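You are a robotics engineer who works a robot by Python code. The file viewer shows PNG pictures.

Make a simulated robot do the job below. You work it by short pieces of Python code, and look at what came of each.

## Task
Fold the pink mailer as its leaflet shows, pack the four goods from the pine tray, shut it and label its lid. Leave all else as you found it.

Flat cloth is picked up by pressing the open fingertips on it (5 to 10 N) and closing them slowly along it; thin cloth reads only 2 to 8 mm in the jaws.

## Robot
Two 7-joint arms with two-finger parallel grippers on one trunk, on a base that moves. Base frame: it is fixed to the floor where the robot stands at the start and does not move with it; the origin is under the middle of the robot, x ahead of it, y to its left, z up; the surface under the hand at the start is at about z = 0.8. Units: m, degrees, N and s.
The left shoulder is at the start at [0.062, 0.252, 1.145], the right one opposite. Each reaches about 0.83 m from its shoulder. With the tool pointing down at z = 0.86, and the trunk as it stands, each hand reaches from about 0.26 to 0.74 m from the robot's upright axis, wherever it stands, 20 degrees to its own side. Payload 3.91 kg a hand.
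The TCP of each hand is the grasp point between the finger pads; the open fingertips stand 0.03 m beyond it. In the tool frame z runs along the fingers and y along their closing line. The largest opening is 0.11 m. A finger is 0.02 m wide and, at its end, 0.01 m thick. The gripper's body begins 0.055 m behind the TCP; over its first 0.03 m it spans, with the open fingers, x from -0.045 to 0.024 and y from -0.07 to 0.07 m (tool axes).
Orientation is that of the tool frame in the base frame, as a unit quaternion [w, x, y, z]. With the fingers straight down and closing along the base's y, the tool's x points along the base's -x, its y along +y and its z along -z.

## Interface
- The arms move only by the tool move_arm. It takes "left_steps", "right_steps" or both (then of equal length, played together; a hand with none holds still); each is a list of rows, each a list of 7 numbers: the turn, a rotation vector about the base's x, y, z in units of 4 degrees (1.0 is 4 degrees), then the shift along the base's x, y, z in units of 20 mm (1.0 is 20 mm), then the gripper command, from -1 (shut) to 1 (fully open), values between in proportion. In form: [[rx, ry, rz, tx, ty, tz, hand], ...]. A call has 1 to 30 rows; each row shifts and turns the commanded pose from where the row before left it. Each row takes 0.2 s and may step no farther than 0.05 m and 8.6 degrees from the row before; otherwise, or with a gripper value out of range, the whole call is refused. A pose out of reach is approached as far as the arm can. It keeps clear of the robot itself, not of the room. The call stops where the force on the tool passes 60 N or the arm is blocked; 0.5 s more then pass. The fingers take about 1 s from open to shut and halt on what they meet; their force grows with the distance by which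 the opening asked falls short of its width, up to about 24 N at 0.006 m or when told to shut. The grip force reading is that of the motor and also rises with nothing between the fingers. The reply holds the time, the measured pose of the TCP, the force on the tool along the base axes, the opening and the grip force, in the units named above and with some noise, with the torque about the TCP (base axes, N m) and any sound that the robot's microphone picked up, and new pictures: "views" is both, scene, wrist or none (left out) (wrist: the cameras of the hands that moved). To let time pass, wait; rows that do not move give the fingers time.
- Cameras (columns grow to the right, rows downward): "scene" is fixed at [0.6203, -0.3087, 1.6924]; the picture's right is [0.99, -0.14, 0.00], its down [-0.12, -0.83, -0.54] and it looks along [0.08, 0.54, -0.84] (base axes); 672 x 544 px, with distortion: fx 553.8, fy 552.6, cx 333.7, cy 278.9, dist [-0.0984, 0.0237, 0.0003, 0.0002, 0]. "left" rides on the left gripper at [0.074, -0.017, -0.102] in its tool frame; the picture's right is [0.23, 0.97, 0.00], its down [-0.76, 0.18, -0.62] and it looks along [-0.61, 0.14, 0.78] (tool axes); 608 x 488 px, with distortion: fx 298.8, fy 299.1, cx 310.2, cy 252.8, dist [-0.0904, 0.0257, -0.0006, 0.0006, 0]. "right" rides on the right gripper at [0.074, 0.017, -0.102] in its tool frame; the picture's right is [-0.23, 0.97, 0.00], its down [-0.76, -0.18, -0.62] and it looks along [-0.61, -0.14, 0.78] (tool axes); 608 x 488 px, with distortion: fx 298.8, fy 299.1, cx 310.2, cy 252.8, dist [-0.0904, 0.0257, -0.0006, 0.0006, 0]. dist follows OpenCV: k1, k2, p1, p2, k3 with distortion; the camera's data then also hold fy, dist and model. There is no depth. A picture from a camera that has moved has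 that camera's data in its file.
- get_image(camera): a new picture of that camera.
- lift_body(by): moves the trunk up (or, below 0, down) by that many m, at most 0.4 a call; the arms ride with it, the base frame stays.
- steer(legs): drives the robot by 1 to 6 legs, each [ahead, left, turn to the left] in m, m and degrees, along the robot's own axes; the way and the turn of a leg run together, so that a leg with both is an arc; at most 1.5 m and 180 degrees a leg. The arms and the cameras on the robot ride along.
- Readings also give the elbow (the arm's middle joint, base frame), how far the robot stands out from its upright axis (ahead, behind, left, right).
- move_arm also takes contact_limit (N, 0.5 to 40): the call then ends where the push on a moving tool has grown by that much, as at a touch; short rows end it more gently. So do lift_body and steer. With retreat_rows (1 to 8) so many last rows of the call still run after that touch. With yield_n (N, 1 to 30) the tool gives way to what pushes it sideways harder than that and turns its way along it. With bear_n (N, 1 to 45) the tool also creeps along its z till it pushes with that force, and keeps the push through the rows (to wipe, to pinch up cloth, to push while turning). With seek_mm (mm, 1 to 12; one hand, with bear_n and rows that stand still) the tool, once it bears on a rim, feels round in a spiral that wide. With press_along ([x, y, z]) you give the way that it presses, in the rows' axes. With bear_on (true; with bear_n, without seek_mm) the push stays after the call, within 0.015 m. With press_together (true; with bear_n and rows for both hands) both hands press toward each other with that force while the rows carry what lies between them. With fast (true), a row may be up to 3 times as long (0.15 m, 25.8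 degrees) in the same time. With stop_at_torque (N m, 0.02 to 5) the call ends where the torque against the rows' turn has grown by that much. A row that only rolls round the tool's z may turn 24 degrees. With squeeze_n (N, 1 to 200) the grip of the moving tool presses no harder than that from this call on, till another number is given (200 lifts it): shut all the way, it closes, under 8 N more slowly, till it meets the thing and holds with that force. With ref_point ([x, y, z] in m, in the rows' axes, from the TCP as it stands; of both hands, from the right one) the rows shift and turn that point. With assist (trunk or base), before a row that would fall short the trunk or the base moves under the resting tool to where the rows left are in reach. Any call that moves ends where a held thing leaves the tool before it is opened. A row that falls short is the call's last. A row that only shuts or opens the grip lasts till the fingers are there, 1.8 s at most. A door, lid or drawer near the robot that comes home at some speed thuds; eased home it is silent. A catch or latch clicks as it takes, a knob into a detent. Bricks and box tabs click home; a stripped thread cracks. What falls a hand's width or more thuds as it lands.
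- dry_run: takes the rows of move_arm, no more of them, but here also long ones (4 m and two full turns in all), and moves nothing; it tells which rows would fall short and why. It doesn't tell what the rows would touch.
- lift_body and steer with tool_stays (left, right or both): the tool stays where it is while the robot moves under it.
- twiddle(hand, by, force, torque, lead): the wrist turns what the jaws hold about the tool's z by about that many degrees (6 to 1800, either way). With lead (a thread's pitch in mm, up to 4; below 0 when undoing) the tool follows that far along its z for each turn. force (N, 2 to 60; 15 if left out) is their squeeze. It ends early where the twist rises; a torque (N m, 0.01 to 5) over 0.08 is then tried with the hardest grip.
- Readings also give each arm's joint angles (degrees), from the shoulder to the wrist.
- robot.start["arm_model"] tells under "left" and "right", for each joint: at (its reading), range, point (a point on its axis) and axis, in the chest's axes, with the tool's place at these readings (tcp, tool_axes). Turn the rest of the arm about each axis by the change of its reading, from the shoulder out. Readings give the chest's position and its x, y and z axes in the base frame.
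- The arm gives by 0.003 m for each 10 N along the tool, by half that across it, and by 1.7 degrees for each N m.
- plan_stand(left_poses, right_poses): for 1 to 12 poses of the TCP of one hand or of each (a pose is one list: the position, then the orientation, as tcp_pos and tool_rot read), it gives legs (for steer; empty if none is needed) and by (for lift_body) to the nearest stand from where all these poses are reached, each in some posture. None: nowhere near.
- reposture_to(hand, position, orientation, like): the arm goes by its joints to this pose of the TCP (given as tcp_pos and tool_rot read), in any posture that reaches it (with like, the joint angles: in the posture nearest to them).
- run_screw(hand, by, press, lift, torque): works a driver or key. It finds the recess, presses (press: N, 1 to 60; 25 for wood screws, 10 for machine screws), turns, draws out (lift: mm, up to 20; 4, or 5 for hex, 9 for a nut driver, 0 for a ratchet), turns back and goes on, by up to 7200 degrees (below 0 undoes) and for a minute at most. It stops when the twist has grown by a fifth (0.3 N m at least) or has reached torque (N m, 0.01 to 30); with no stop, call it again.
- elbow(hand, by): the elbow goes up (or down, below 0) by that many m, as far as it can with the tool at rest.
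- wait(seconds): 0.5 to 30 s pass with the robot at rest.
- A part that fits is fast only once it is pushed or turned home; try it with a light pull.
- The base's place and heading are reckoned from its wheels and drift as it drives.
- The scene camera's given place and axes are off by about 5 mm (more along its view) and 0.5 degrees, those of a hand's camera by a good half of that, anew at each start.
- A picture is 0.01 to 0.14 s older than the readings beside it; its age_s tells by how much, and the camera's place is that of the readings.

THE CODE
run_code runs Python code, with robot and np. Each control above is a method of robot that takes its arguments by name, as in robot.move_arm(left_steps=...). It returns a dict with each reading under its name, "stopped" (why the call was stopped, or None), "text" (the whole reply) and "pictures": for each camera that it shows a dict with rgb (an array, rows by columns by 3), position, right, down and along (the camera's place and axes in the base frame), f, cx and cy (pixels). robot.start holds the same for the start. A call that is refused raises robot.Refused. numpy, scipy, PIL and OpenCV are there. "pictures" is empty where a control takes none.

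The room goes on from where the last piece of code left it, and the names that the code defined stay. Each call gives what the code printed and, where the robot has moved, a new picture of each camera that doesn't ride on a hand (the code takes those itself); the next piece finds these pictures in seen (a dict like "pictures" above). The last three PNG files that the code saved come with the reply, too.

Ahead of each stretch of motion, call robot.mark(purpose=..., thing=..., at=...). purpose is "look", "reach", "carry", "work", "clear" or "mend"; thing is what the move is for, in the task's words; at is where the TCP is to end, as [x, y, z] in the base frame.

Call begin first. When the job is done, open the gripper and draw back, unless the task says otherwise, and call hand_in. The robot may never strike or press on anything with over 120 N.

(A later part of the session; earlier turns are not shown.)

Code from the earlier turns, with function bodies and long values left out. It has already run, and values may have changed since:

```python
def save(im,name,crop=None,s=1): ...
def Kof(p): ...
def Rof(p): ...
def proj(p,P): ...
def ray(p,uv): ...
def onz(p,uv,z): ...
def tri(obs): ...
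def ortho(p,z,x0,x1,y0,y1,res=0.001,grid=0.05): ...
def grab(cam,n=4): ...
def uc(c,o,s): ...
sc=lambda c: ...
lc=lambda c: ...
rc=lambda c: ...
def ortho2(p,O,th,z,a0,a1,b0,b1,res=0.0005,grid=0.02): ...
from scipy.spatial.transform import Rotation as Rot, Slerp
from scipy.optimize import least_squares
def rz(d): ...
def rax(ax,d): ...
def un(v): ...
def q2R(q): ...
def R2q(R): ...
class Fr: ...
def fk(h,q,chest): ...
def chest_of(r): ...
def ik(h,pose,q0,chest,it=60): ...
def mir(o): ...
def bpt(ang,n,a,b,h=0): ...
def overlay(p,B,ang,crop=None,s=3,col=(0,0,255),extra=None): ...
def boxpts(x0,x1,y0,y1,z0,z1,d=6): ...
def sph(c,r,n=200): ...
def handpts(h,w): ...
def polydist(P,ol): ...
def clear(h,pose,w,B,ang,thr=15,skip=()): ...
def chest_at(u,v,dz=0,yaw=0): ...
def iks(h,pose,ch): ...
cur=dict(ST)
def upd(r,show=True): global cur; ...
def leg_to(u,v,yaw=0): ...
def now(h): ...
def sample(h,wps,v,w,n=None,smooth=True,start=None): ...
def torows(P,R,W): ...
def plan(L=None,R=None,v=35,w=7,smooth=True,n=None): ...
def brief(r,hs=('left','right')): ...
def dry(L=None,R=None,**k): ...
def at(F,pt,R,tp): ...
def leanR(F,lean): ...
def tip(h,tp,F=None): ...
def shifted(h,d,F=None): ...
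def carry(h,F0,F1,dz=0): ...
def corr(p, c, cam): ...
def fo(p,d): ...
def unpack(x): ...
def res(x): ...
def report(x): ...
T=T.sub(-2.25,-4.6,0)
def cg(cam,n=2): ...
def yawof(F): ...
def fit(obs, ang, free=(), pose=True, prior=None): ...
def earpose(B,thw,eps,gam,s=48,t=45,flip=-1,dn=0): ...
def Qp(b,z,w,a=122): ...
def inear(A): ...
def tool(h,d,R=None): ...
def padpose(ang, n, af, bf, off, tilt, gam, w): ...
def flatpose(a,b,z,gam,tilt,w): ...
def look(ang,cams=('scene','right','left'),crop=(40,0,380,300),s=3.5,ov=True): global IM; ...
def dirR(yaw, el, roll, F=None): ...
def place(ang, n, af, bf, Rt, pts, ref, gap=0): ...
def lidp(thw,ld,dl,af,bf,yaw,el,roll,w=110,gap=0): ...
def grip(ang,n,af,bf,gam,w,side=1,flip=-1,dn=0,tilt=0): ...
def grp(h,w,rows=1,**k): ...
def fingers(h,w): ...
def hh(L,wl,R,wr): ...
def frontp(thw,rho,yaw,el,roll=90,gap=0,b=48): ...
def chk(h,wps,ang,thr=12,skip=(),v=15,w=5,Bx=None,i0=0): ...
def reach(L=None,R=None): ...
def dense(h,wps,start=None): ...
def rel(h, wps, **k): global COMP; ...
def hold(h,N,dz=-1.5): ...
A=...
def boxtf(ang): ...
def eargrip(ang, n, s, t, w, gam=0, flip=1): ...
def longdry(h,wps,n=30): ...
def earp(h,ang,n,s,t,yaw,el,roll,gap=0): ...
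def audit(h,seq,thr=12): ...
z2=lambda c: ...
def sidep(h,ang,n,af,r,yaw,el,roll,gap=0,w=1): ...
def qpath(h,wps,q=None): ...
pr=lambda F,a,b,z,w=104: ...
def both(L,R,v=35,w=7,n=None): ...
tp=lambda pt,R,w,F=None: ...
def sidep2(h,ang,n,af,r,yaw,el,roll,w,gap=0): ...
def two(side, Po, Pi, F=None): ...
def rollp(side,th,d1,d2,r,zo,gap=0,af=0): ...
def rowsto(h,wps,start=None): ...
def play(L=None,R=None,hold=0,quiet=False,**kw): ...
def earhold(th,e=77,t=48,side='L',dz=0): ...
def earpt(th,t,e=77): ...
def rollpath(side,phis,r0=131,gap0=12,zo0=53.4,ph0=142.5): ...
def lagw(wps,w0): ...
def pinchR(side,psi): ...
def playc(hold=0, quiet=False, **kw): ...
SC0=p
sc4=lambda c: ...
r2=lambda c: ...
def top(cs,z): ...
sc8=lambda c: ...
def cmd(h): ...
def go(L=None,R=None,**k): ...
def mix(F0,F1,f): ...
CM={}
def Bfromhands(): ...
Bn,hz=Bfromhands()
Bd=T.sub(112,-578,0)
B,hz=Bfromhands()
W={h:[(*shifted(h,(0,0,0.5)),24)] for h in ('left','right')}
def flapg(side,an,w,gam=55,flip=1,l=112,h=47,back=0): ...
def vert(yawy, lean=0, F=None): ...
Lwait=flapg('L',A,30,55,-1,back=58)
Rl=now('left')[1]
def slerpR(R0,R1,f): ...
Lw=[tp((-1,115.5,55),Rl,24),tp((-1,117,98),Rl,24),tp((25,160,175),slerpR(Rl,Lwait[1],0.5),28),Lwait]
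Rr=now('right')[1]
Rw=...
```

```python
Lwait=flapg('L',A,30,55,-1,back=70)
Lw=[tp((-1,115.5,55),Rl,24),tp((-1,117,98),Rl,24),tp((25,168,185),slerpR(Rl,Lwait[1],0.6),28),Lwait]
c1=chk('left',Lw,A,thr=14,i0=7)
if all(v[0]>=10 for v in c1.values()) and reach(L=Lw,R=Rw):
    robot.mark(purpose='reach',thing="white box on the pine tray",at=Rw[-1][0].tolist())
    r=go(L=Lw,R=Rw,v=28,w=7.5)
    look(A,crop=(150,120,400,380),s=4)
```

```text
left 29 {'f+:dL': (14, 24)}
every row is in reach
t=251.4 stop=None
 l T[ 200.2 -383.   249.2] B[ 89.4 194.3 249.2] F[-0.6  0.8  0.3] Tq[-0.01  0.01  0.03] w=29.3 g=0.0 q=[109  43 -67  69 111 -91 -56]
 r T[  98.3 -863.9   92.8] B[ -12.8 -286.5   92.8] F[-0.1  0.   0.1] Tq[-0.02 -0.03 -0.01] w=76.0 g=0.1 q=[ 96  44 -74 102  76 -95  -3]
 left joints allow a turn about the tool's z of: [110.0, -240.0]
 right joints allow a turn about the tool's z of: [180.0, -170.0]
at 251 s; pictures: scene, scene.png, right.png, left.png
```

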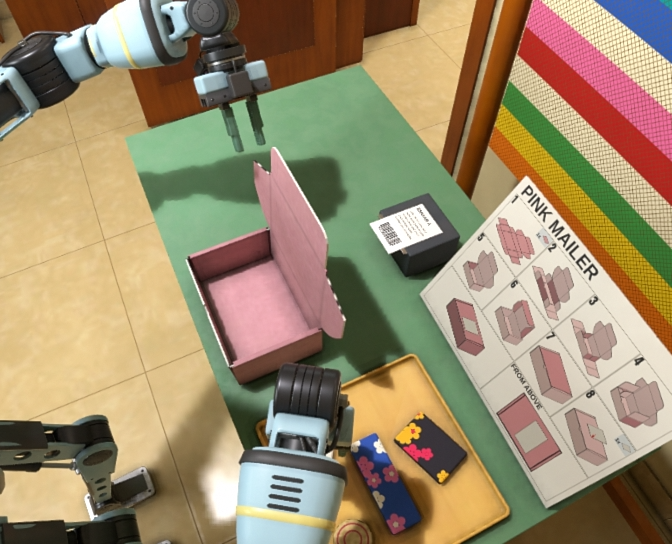

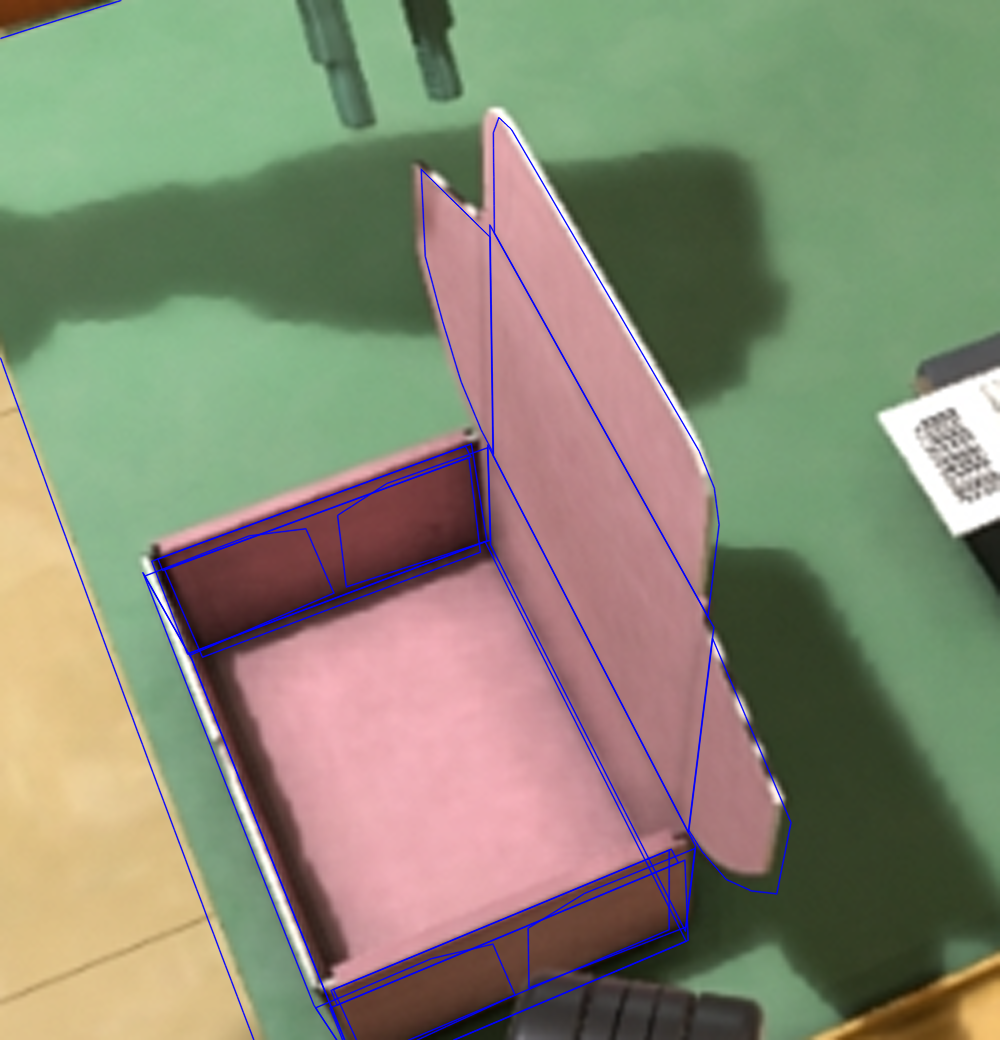

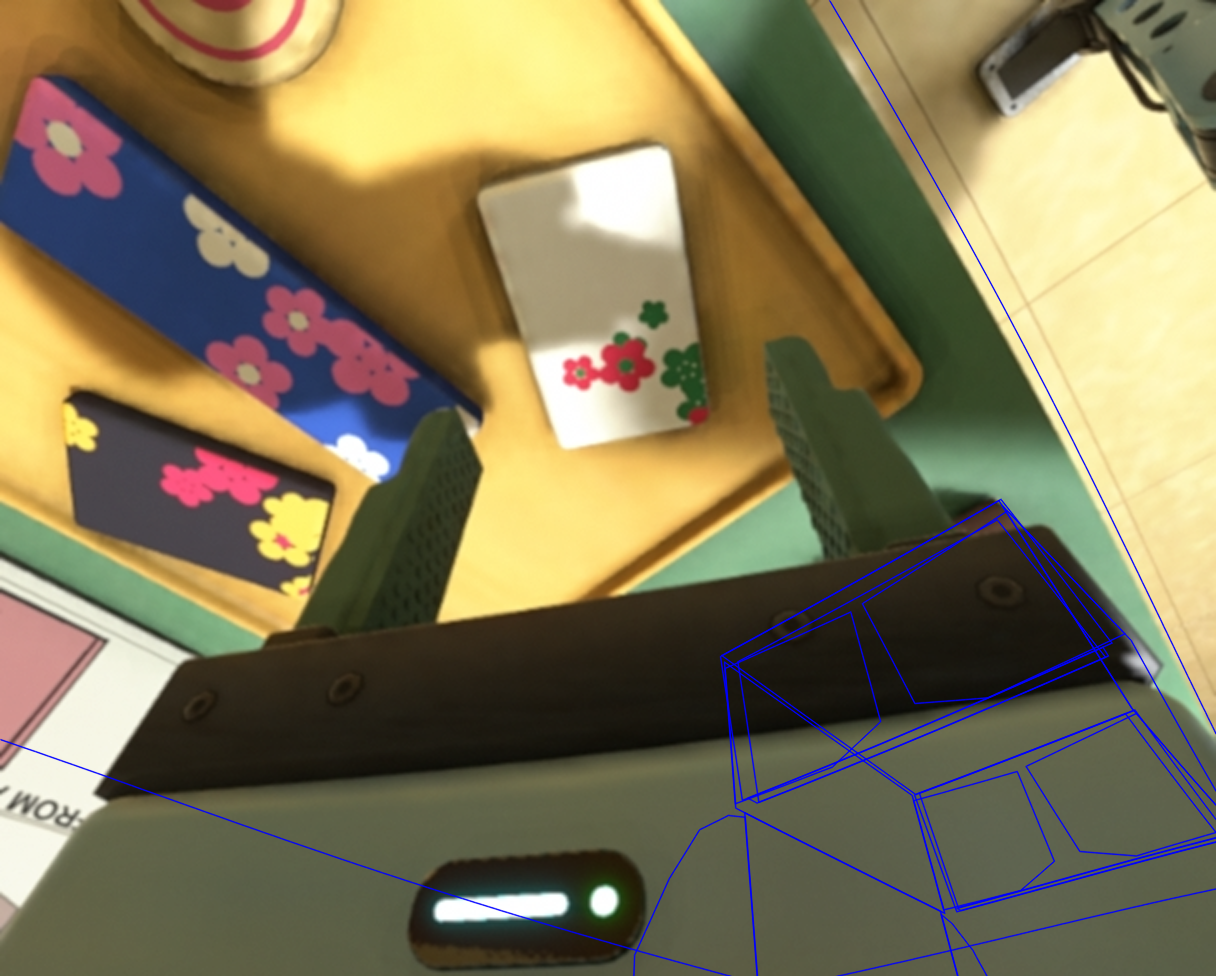

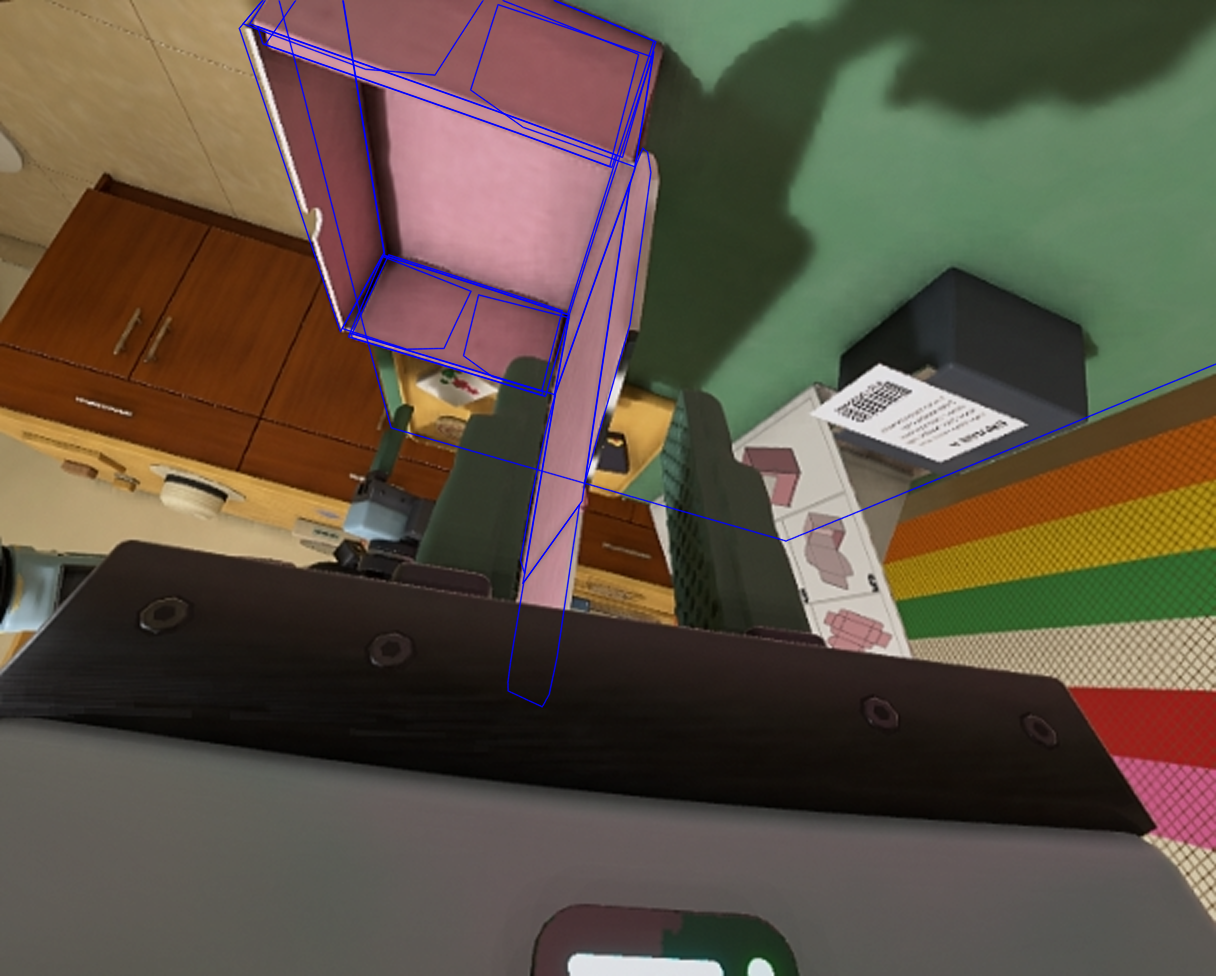

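```python
PR,PL,PS=IM['right'],IM['left'],IM['scene']
s4b=lambda c:uc(c,(150,120),4)
def drift(p,d):
    q=dict(p);Rz=rz(d[2]);c=T.p(100,-700,0);q['position']=c+Rz@(p['position']-c)+T.R@np.array([d[0],d[1],d[3]])/1000
    for k in ('right','down','along'): q[k]=Rz@p[k]
    return q
pts={'wr':[('s',sc4((295,435))),('r',r2((625,366)))],'wr2':[('s',sc4((334,441))),('r',r2((581,373)))],'wg':[('s',sc4((261,470))),('r',r2((653,314)))],
'w1':[('s',sc4((245,362))),('r',r2((711,422)))],'w2':[('s',sc4((381,373))),('r',r2((565,451)))],'w3':[('s',sc4((359,600))),('r',r2((478,192)))],'w4':[('s',sc4((214,585))),('r',r2((668,143)))],
'b1':[('s',sc4((622,736))),('r',r2((64,139)))],'b2':[('s',sc4((534,560))),('r',r2((297,320)))],'b3':[('s',sc4((606,536))),('r',r2((247,373)))],
'k1':[('s',sc4((692,364))),('r',r2((284,541)))],'k2':[('s',sc4((910,453))),('r',r2((77,522)))],'k3':[('s',sc4((812,545))),('r',r2((80,428)))],
'l1':[('s',sc8((153,390))),('l',r2((881,364)))],'l2':[('s',sc8((312,634))),('l',r2((811,414)))],'l3':[('s',sc8((745,460))),('l',r2((946,464)))],'l4':[('s',sc8((580,230))),('l',r2((1027,426)))]}
bobs=[('l','F',(-153,113.8,0),r2((247,26))),('l','F',(-153,-113.8,0),r2((345,330))),('l','oL',(76.5,117.7,-1.5),r2((660,44))),('l','dL',(270.8,175.6,0),r2((592,472))),
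('s','F',(-153,113.8,0),s4b((146,560))),('s','F',(-153,-113.8,0),s4b((318,990))),('s','dL',(270.8,175.6,0),s4b((418,164))),('s','dR',(270.8,-175.6,0),s4b((783,802))),('s','dR',(217.8,-175.6,0),s4b((768,871))),('s','tuck',(365.9,96.1,0),s4b((492,112))),('s','oR',(76.5,-117.7,-1.5),s4b((688,930)))]
names=list(pts);X0=[T.inv(tri([({'s':SC0,'r':PR,'l':PL}[c],uv) for c,uv in pts[n]])[0]) for n in names]
grp_={'w':0,'b':1,'k':2,'l':3}
def un_(x): return x[:4],T.sub(*x[4:7]),{**A,'F':x[7],'B':x[8],'lid':x[9],'dL':x[10],'dR':x[11]},x[12:16],x[16:].reshape(-1,2)
def rs(x):
    d,F,an,zs,X=un_(x);C={'s':drift(SC0,d),'r':PR,'l':PL};o=[]
    for n,xy in zip(names,X):
        P=T.p(xy[0],xy[1],zs[grp_[n[0]]])
        for c,uv in pts[n]: o+=list((proj(C[c],P)[0]-uv)/(0.5 if c=='s' else 1.0))
    for c,n,ab,uv in bobs: o+=list((proj(C[c],F.p(bpt(an,n,*ab)))[0]-uv)/(0.6 if c=='s' else 1.2))
    return np.r_[o,d/[10,10,0.7,1.5],(x[4:7]-[110.9,-577.4,0.05])/[1,1,0.3],x[9]/1.0,(x[10]-4)/3,x[11]/3]
s=least_squares(rs,np.r_[0,0,0,0,110.9,-577.4,0.05,85.3,85.5,0,4,0,21,19,21,70,np.array(X0)[:,:2].ravel()],loss='soft_l1')
d,F_,an,zs,X=un_(s.x);print('drift',d.round(2),'box',s.x[4:12].round(1),'z',zs.round(1));print({n:x.round(1).tolist() for n,x in zip(names,X)});print(rs(s.x).round(1))
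```

```text
drift [ -1.9  -13.53  -0.1    6.72] box [ 112.5 -579.9    0.    85.6   85.7   -0.2    8.6   -0.1] z [14.3 19.2 15.8 75.7]
{'wr': [105.5, -854.6], 'wr2': [118.0, -863.0], 'wg': [87.2, -861.4], 'w1': [98.7, -818.4], 'w2': [145.5, -845.7], 'w3': [99.4, -922.4], 'w4': [52.5, -894.3], 'b1': [166.5, -1010.4], 'b2': [166.9, -939.3], 'b3': [196.1, -942.8], 'k1': [261.0, -897.3], 'k2': [320.4, -966.4], 'k3': [267.1, -979.9], 'l1': [365.9, -530.6], 'l2': [366.2, -607.9], 'l3': [481.5, -607.3], 'l4': [480.6, -532.5]}
[  1.3  -0.    0.8  -0.3   0.6  -0.1   0.4  -0.3   0.7   0.1   0.5  -0.1   0.1  -0.2  -0.   -0.2  -0.9   0.   -0.7   0.3  -1.4   0.1  -0.6   0.3   0.3   0.3
   0.3   0.1  -0.3   0.3  -0.2   0.3   0.3   0.5   0.4   0.2  -0.    0.1   0.    0.1   0.9   0.1   1.   -0.5  -0.2   0.2  -0.2   0.5  -0.2  -0.4  -0.4  -0.1
   0.2  -0.4  -0.4  -0.    0.   -0.6  -0.6   0.9   0.4  -0.6  -0.9  -0.9   0.1   1.4   0.8  -1.   -0.3   4.2  -0.7   1.6  -0.9   0.3   6.6 -60.8   0.1  -0.2
  -0.8  -2.3  -5.1   0.8  -0.2   0.4   0.8   1.2  -0.1  -0.8  -0.9  -2.   -0.2  -1.4  -0.1   4.5   1.6  -2.5  -0.1  -0.2   1.5  -0. ]
at 251 s; pictures: none, as the robot has not moved
```

```python
bobs[3]=('l','dL',(270.8,175.6,0),r2((634,335)));bobs.append(('l','dL',(292.3,106.9,0),r2((592,472))))
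s=least_squares(rs,s.x,loss='soft_l1')
d,F_,an,zs,X=un_(s.x);print('drift',d.round(2),'box',s.x[4:12].round(1),'z',zs.round(1));print({n:x.round(1).tolist() for n,x in zip(names,X)});print(rs(s.x).round(1))
SC1=drift(SC0,d)
def top(cs,z): return np.array([T.inv(onz(SC1,sc4(c),0.8+z/1000)[0]) for c in cs])
GD={'white':top([(245,362),(381,373),(359,600),(214,585)],zs[0]),'blue':top([(433,417),(543,370),(725,718),(610,779)],zs[1]),'black':top([(614,398),(728,286),(910,453),(799,575)],zs[2])}
for k,c in GD.items():
    e1=(c[1]-c[0]+c[2]-c[3])/2;e2=(c[3]-c[0]+c[2]-c[1])/2
    print(k,c.mean(0).round(1),np.linalg.norm(e1).round(1),np.linalg.norm(e2).round(1),np.degrees(np.arctan2(e1[1],e1[0])).round(1),(np.degrees(np.arctan2(e2[1],e2[0]))+90).round(1))
print(top([(451,796),(374,796),(531,796),(451,716)],18).round(1))
save(PR['rgb'],'a.png',(0,0,480,320),3)
```

```text
drift [ -1.42 -13.66  -0.24   8.07] box [ 112.8 -579.2   -0.    85.8   85.2    0.2    4.1    0.3] z [13.4 19.  15.3 75.8]
{'wr': [105.8, -854.2], 'wr2': [118.3, -862.7], 'wg': [87.4, -861.1], 'w1': [99.0, -817.9], 'w2': [146.0, -845.3], 'w3': [99.6, -922.3], 'w4': [52.6, -894.1], 'b1': [166.5, -1010.5], 'b2': [167.1, -939.4], 'b3': [196.3, -942.9], 'k1': [261.5, -897.4], 'k2': [320.9, -966.7], 'k3': [267.5, -980.1], 'l1': [366.9, -530.8], 'l2': [367.1, -608.2], 'l3': [482.7, -607.8], 'l4': [481.8, -533.2]}
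[ 1.3  0.1  0.8 -0.2  0.7 -0.   0.5 -0.2  0.7  0.2  0.6  0.  -0.  -0.1 -0.  -0.1 -0.9  0.  -0.7  0.3 -1.1  0.3 -0.5  0.4  0.4  0.6  0.4  0.3 -0.2  0.1 -0.1
  0.2  0.3  0.5  0.4  0.2 -0.1  0.  -0.   0.   0.8  0.   0.9 -0.6 -0.3  0.  -0.3  0.3 -0.2 -0.6 -0.4 -0.3 -0.2  0.   0.1  0.4 -0.2 -0.2 -0.2  1.2  0.2 -0.4
 -0.5 -0.5 -0.   1.8  1.1 -0.4  0.2  3.7 -0.5  1.5 -0.4 -0.1  0.2 -1.9 -0.2  0.1 -0.9 -2.3 -0.2 -0.7 -0.2  0.   0.6  0.9  0.6 -0.6 -1.5 -2.1 -1.5  5.5 -0.1
 -1.4 -0.3  5.4  1.9 -1.8 -0.2  0.2  0.   0.1]
white [  99.7 -869.8   13.4] 55.5 89.2 -30.6 -31.3
blue [ 180.4 -947.3   19. ] 48.5 148.8 -1.0 -0.3
black [ 273.7 -931.3   15.3] 67.7 97.2 18.1 18.5
[[  100.4 -1001.6    18. ]
 [   75.   -989.4    18. ]
 [  126.8 -1014.3    18. ]
 [  113.   -976.3    18. ]]
at 251 s; pictures: a.png
```

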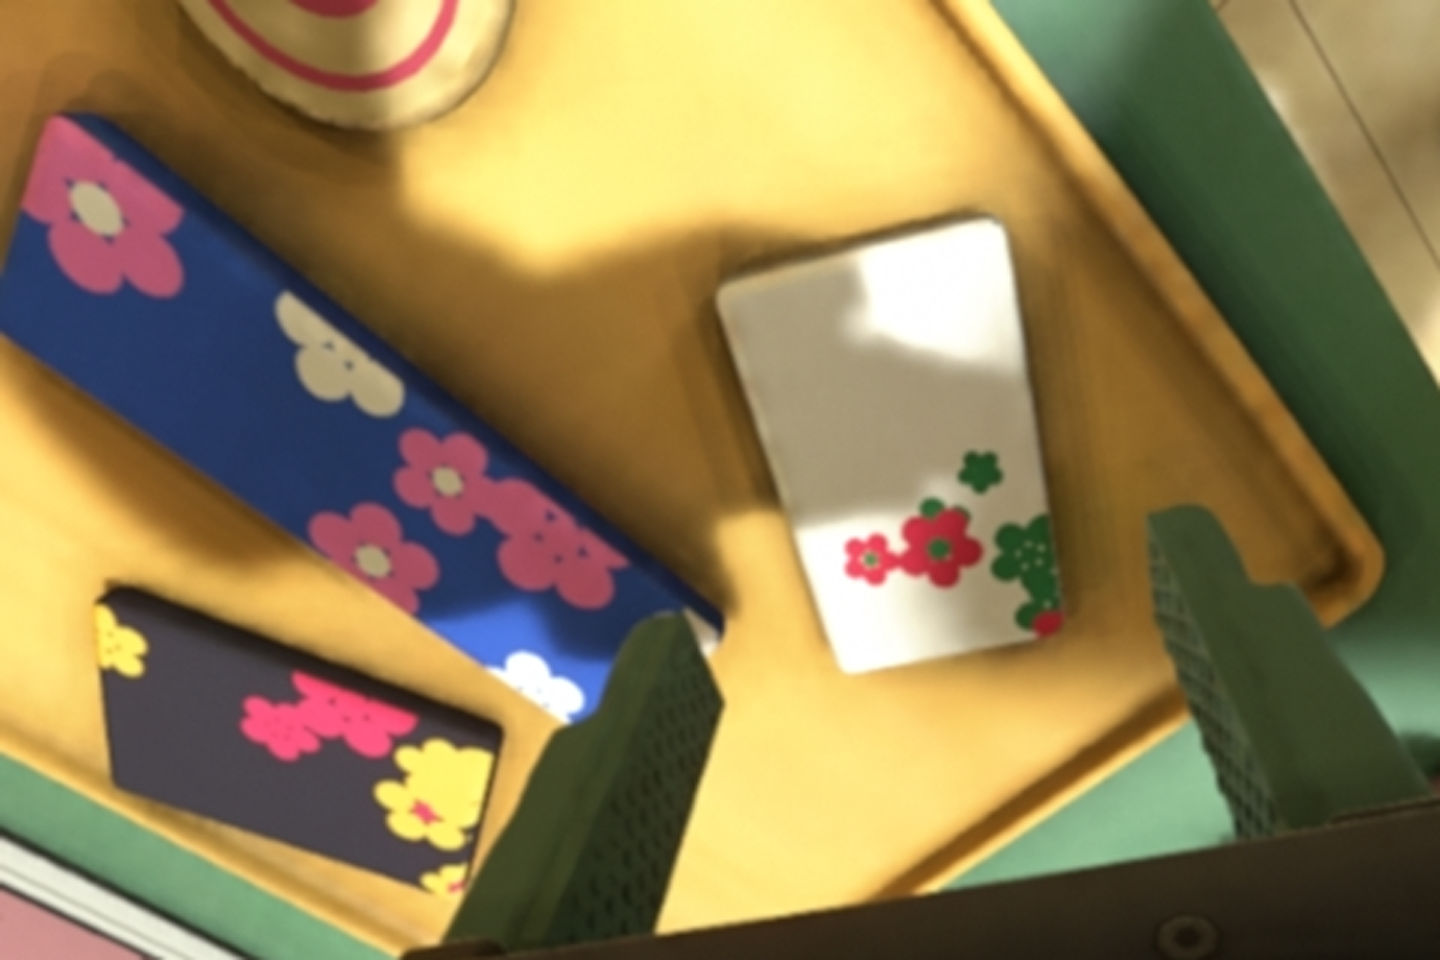

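```python
r3=lambda c:uc(c,(0,0),3)
for nm,t_,b_,z in (('blue',(55,117),(97,116),19),('black',(96,602),(118,586),15.3)):
    Pt=onz(PR,r3(t_),0.8+z/1000)[0];zz=np.arange(-10,20,.25);e=[np.linalg.norm(proj(PR,np.r_[Pt[:2],0.8+q/1000])[0]-r3(b_)) for q in zz];print(nm,T.inv(Pt).round(1),zz[np.argmin(e)],min(e))
DR=d.copy();_cg0=cg
def cg(cam,n=2):
    p=_cg0(cam,n);return drift(p,DR) if cam=='scene' else p
B=T.sub(112.3,-578.6,0);A.update(F=85.8,B=85.3,lid=0.2,dL=4,dR=0.3)
Rw_=vert(59)
robot.mark(purpose='reach',thing="white box on the pine tray",at=tp((99.7,-869.5,7),Rw_,74,T)[0].tolist())
CM['right']=None
r=go(R=[tp((99.7,-869.5,35),Rw_,74,T),tp((99.7,-869.5,15),Rw_,74,T)],v=16,quiet=True)
r=go(R=[tp((99.7,-869.5,1),Rw_,74,T)],n=7,contact_limit=3)
print(tip('right',(0,0,30),T))
```

```text
blue [  156.6 -1019.3    19. ] 9.75 0.2044332653825785
black [ 259.5 -987.7   15.3] 7.5 0.30569664095861193
t=254.4 stop=stopped in row 7 (right hand): the force on the tool changed by as much as was asked; the commanded pose now lies on the row's line, as far along as the tool got
 l T[ 200.  -382.7  249.1] B[ 87.7 195.9 249.1] F[-0.2 -0.3  0.1] Tq[ 0.    0.04 -0.02] w=29.3 g=0.0 q=[109  43 -67  69 111 -91 -56]
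 r T[ 101.1 -871.    36. ] B[ -11.2 -292.4   36. ] F[ 0.  -0.5  0.2] Tq[-0.03 -0.01 -0.01] w=74.0 g=0.1 q=[ 91  44 -77  99  72 -88  -6]
 right joints allow a turn about the tool's z of: [190.0, -170.0]
 stopped in row 7 (right hand): the force on the tool changed by as much as was asked; the commanded pose now lies on the row's line, as far along as the tool got
[ 101.189 -870.75     6.001]
at 254 s; pictures: scene
```

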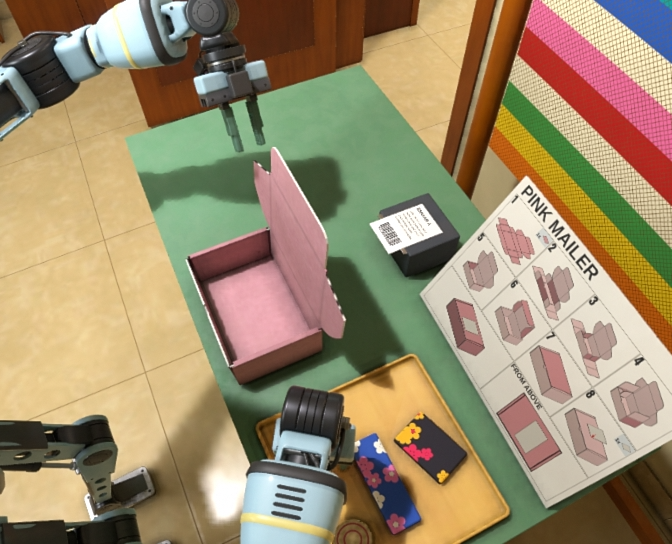

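```python
r=go(R=[tp((100.5,-870.2,7.2),Rw_,60,T)],n=1,quiet=True)
r=grp('right',0,squeeze_n=12);brief(r,['right'])
p=cg('right');save(p['rgb'],'right.png',None,2)
```

```text
t=255.7 stop=None
 r T[  99.9 -868.7   36.9] B[ -12.4 -290.1   36.9] F[ 0.5 -0.2 -0.2] Tq[ 0.02 -0.02  0.03] w=55.4 g=10.6 q=[ 91  44 -77 100  72 -88  -5]
 right joints allow a turn about the tool's z of: [190.0, -170.0]
at 256 s; pictures: scene, right.png
```

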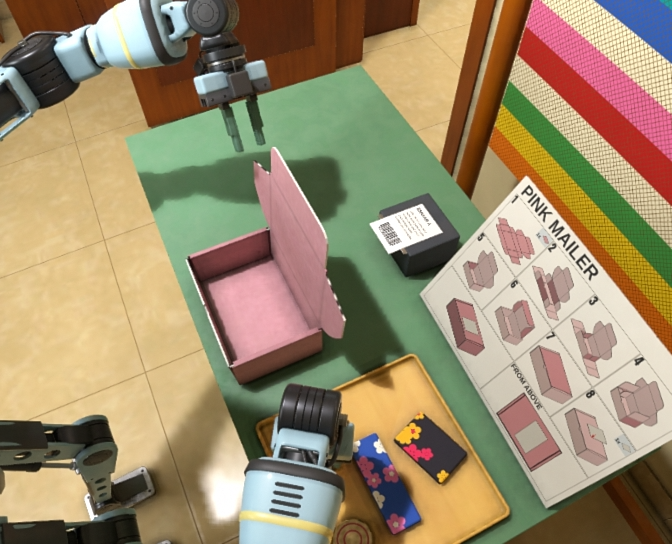

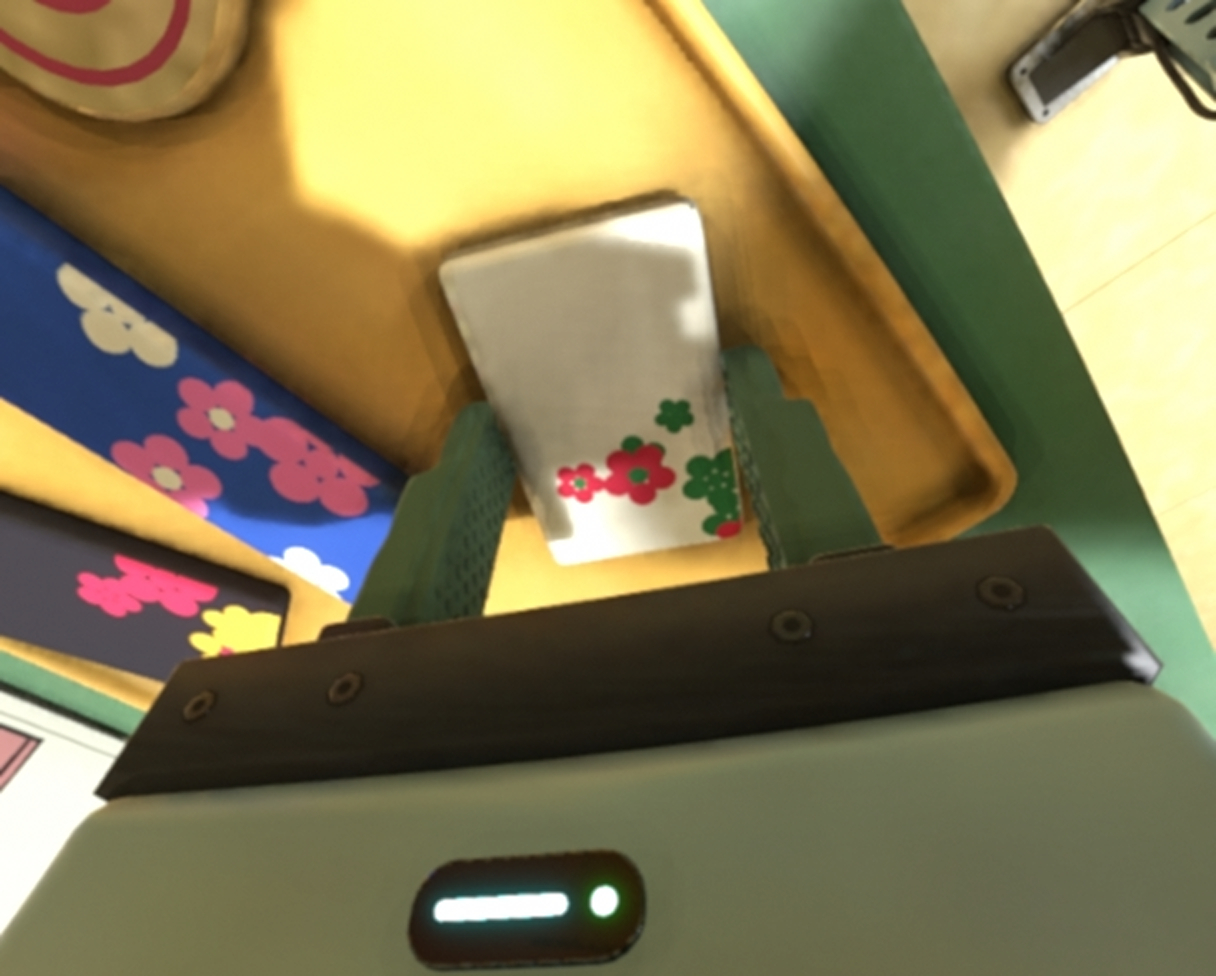

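```python
def inhand(p,cs,wd,h='right'):
    P,R=now(h)
    for z in np.arange(8,34,0.25):
        c=np.array([onz(p,r2(q),0.8+z/1000)[0] for q in cs]);t=(c-P)@R*1000
        w_=(abs(t[0,1]-t[1,1])+abs(t[2,1]-t[3,1]))/2
        if w_<=wd: return z,t.mean(0).round(1),t[:,0].round(1)
print(inhand(p,[(439,263),(699,200),(743,533),(557,566)],55.6))
def carryto(a,b,zt,yaw,lean=0,via=(-790,),zc=103,w=0):
    P,R=now('right');t0=tip('right',(0,0,30),T);R1=vert(yaw,lean,B);t1=T.inv(B.p(a,b,0))
    f=0.3;f2=0.82
    return [tp((t0[0],t0[1],t0[2]+22),R,w,T),tp((t0[0]+(t1[0]-t0[0])*0.55,max(t0[1]+40,-790),zc-12),slerpR(R,R1,0.6),w,T),tp((t1[0],-715,zc),slerpR(R,R1,0.92),w,T),
            tp((t1[0],t1[1]-6,zc-6),R1,w,T),tp((a,b,55),R1,w),tp((a,b,zt+7),R1,w),tp((a,b,zt),R1,w)]
Rw=carryto(-24,-50,4.6,90)
c=chk('right',Rw,A,thr=10,skip=('base',),i0=2)
if all(v[0]>=5 or 'table' in k for k,v in c.items()) and reach(R=Rw):
    robot.mark(purpose='carry',thing="white box, into the pink mailer",at=Rw[-1][0].tolist())
    r=go(R=Rw,v=26,w=7,hold=1)
    look(A,['right','left'])
```

```text
(np.float64(12.5), array([ 1.3, -2.5, 24.4]), array([ 46.7,  46.4, -43.4, -44.3]))
right 30 {'f+:table': (5, 29), 'f-:table': (5, 29)}
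every row is in reach
t=259.8 stop=None
 l T[ 200.2 -382.6  249.3] B[ 87.9 196.  249.3] F[ 0.  -0.3 -0.3] Tq[-0.02 -0.04  0.02] w=29.3 g=0.1 q=[109  43 -68  69 111 -91 -56]
 r T[  89.3 -627.    34. ] B[-23.  -48.4  34. ] F[ 0.2 -0.7 -0.4] Tq[ 0.01 -0.01  0.04] w=55.2 g=12.2 q=[ 95   8 -84  83  69 -90 -17]
 right joints allow a turn about the tool's z of: [210.0, -150.0]
at 260 s; pictures: scene, right.png, left.png
```

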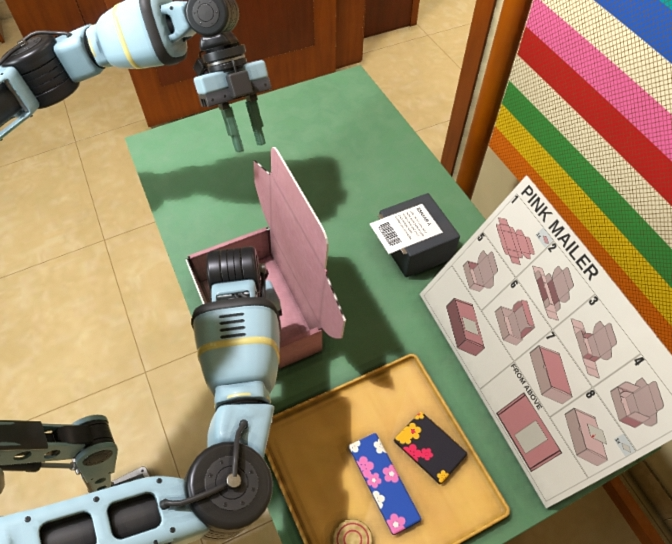

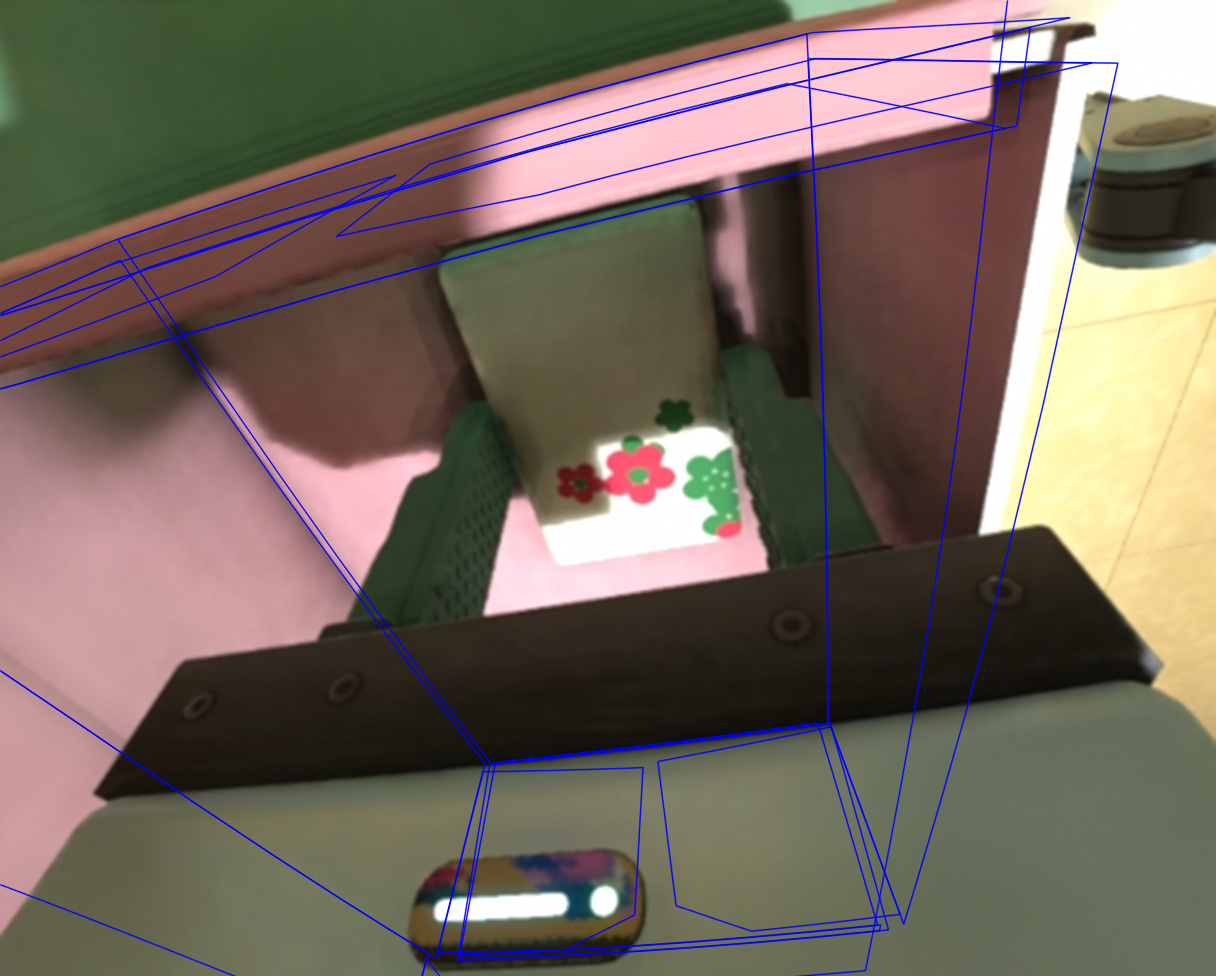

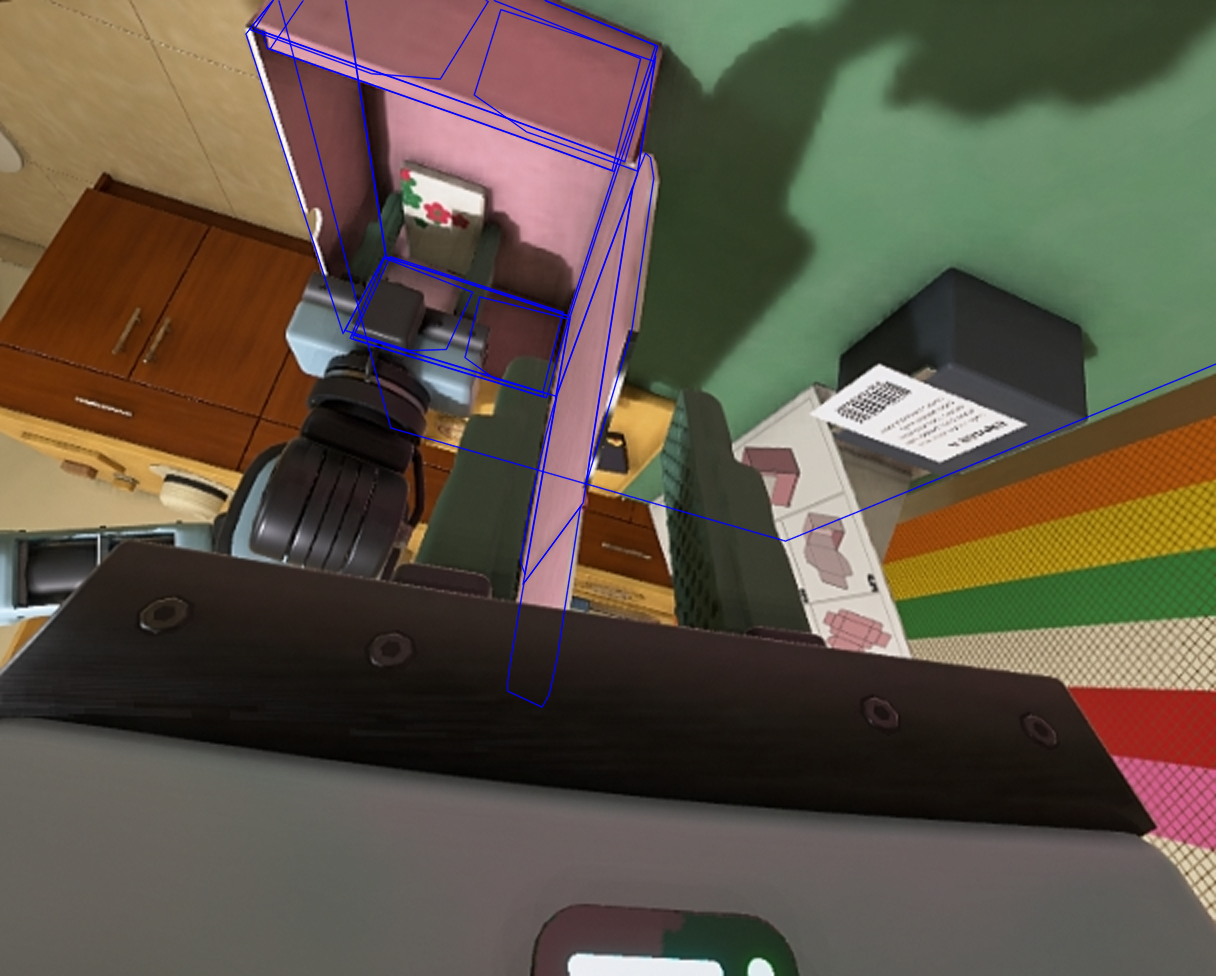

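```python
R90=vert(90,0,B);Rk=vert(108.3);ek=np.array([-np.sin(np.radians(18.3)),np.cos(np.radians(18.3))]);ck=np.array([273.7,-931.3])+6*ek
robot.mark(purpose='clear',thing="white box",at=tp((-24,-52,98),R90,64)[0].tolist())
r=grp('right',63)
Rw=[tp((-24,-50,45),R90,63),tp((-22,-62,96),R90,66),tp((100,-745,100),vert(94),72,T),tp((175,-868,82),vert(102),76,T),tp((ck[0]-4,ck[1]+1,50),Rk,77,T),tp((ck[0],ck[1],38),Rk,77,T)]
c=chk('right',Rw,A,thr=14,skip=('base',),i0=2)
if all(v[0]>=7 or 'table' in k for k,v in c.items()) and reach(R=Rw):
    robot.mark(purpose='reach',thing="black box on the pine tray",at=Rw[-1][0].tolist())
    r=go(R=Rw,v=30,w=7)
    p=cg('right');save(p['rgb'],'right.png',None,2)
```

```text
right 38 {'f+:F': (9, 2)}
every row is in reach
t=264.7 stop=None
 l T[ 200.1 -382.7  249.3] B[ 87.8 195.9 249.3] F[ 0.4  0.5 -0.4] Tq[0.04 0.01 0.01] w=29.3 g=0.1 q=[110  43 -67  69 111 -91 -56]
 r T[ 270.2 -923.2   67.8] B[ 157.9 -344.6   67.8] F[ 0.2  0.3 -0.6] Tq[-0.04  0.01  0.02] w=76.1 g=0.0 q=[103  22 -78  42  76 -86 -90]
 right joints allow a turn about the tool's z of: [260.0, -80.0]
at 265 s; pictures: scene, right.png
```

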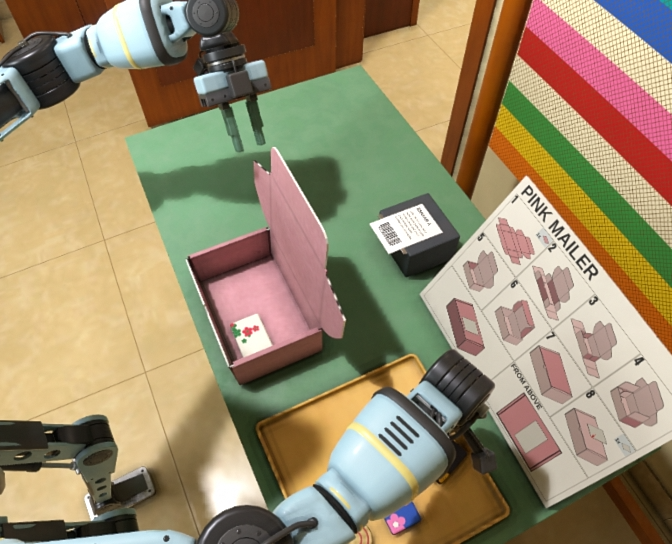

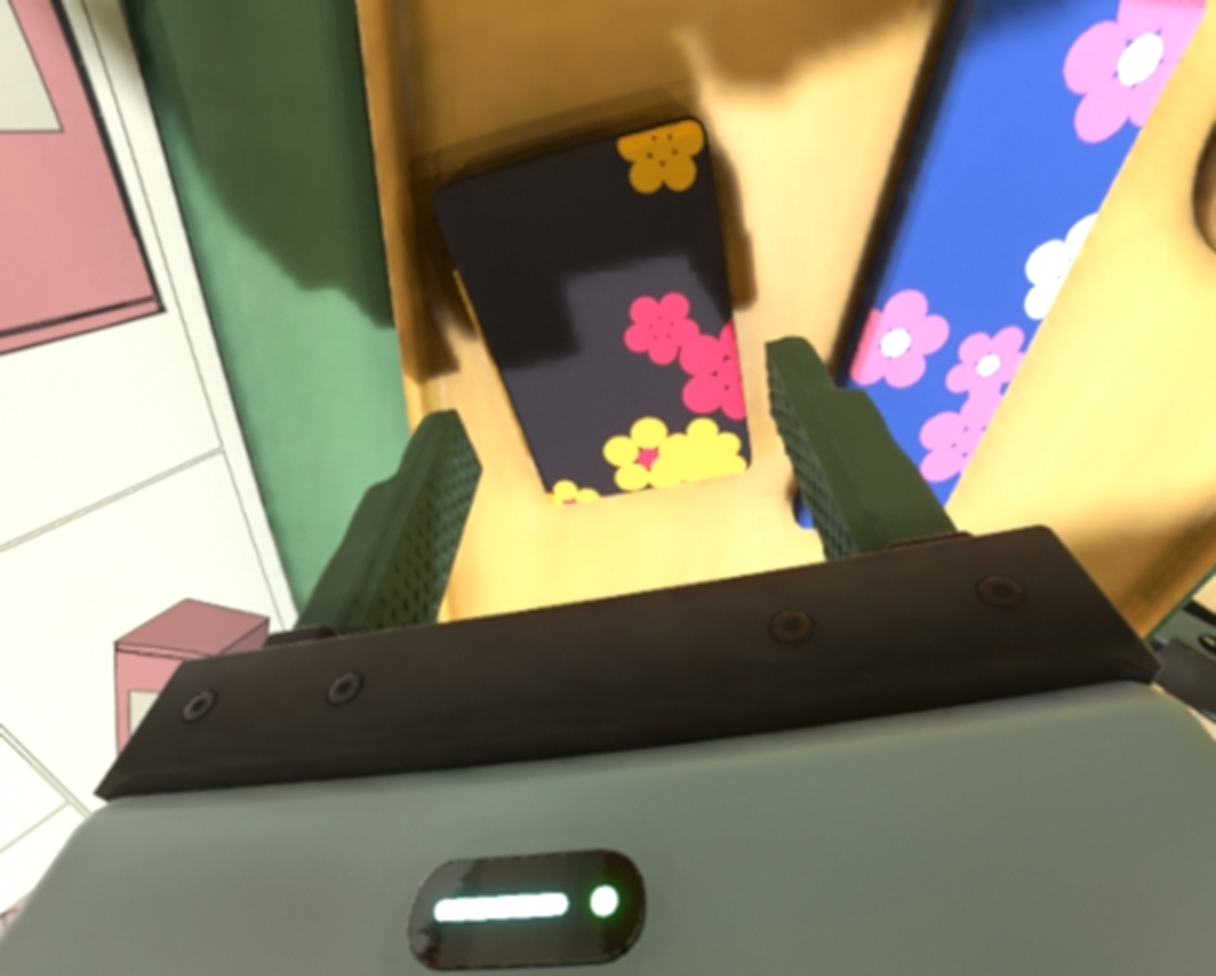

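```python
print(inhand(p,[(431,194),(706,116),(752,470),(555,507)],67.7))
P,R=now('right')
for c in ((400,50),(412,250),(425,390)): print('rim inner foot',T.inv(onz(p,r2(c),0.806)[0]).round(1),'top',T.inv(onz(p,r2((c[0]-14,c[1])),0.817)[0]).round(1))
for c in ((1141,58),(895,342),(988,365)): print('blue flower',T.inv(onz(p,r2(c),0.819)[0]).round(1))
PK=p
```

```text
(np.float64(12.5), array([ 6.6,  0.7, 55.3]), array([ 57. ,  57.9, -44. , -44.5]))
rim inner foot [ 327.5 -995.9    6. ] top [ 327.1 -996.    17. ]
rim inner foot [ 329.  -950.7    6. ] top [ 329.1 -953.8   17. ]
rim inner foot [ 329.5 -908.3    6. ] top [ 330.1 -914.1   17. ]
blue flower [  166.6 -1011.7    19. ]
blue flower [ 196.6 -943.1   19. ]
blue flower [ 167.2 -939.7   19. ]
at 265 s; pictures: none, as the robot has not moved
```

```python
def ontool(p,c,zt,h='right'):
    P,R=now(h);d=ray(p,r2(c))[0]@R;o=(p['position']-P)@R*1000;return o+d*(zt-o[2])/d[2]
print([ontool(p,c,29).round(1) for c in ((456,412),(481,468),(767,345))])
```

```text
[array([ 10.9, -39.6,  29. ]), array([ -6.9, -39.8,  29. ]), array([11.1, 38.8, 29. ])]
at 265 s; pictures: none, as the robot has not moved
```

```python
CM['right']=None
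P,R=now('right');c0=T.inv(P+R@np.array([2,1.4,0])/1000)
Rw=[tp((c0[0],c0[1],22),Rk,78,T),tp((c0[0],c0[1],7.3),Rk,78,T)]
robot.mark(purpose='reach',thing="black box on the pine tray",at=Rw[-1][0].tolist())
r=go(R=Rw,n=4,contact_limit=5)
if not r['stopped']:
    r=grp('right',0);brief(r,['right']);print(tip('right',(0,0,30),T))
    p=cg('right');save(p['rgb'],'right.png',None,2)
```

```text
t=266.3 stop=None
 l T[ 200.2 -382.6  249.1] B[ 87.9 196.  249.1] F[-0.8 -0.3  1.3] Tq[-0.01 -0.03 -0.01] w=29.3 g=0.0 q=[110  43 -67  69 111 -91 -56]
 r T[ 269.8 -927.1   36.9] B[ 157.5 -348.5   36.9] F[1.  0.8 0.7] Tq[-0.02 -0.03  0.  ] w=78.2 g=0.1 q=[101  20 -77  37  76 -83 -92]
 right joints allow a turn about the tool's z of: [270.0, -80.0]
t=267.0 stop=None
 r T[ 271.4 -925.8   37.1] B[ 159.1 -347.2   37.1] F[-1.  -0.3  0.9] Tq[0.01 0.01 0.01] w=69.0 g=10.1 q=[101  20 -77  37  76 -83 -92]
 right joints allow a turn about the tool's z of: [270.0, -80.0]
[ 271.388 -925.849    7.1  ]
at 267 s; pictures: scene, right.png
```

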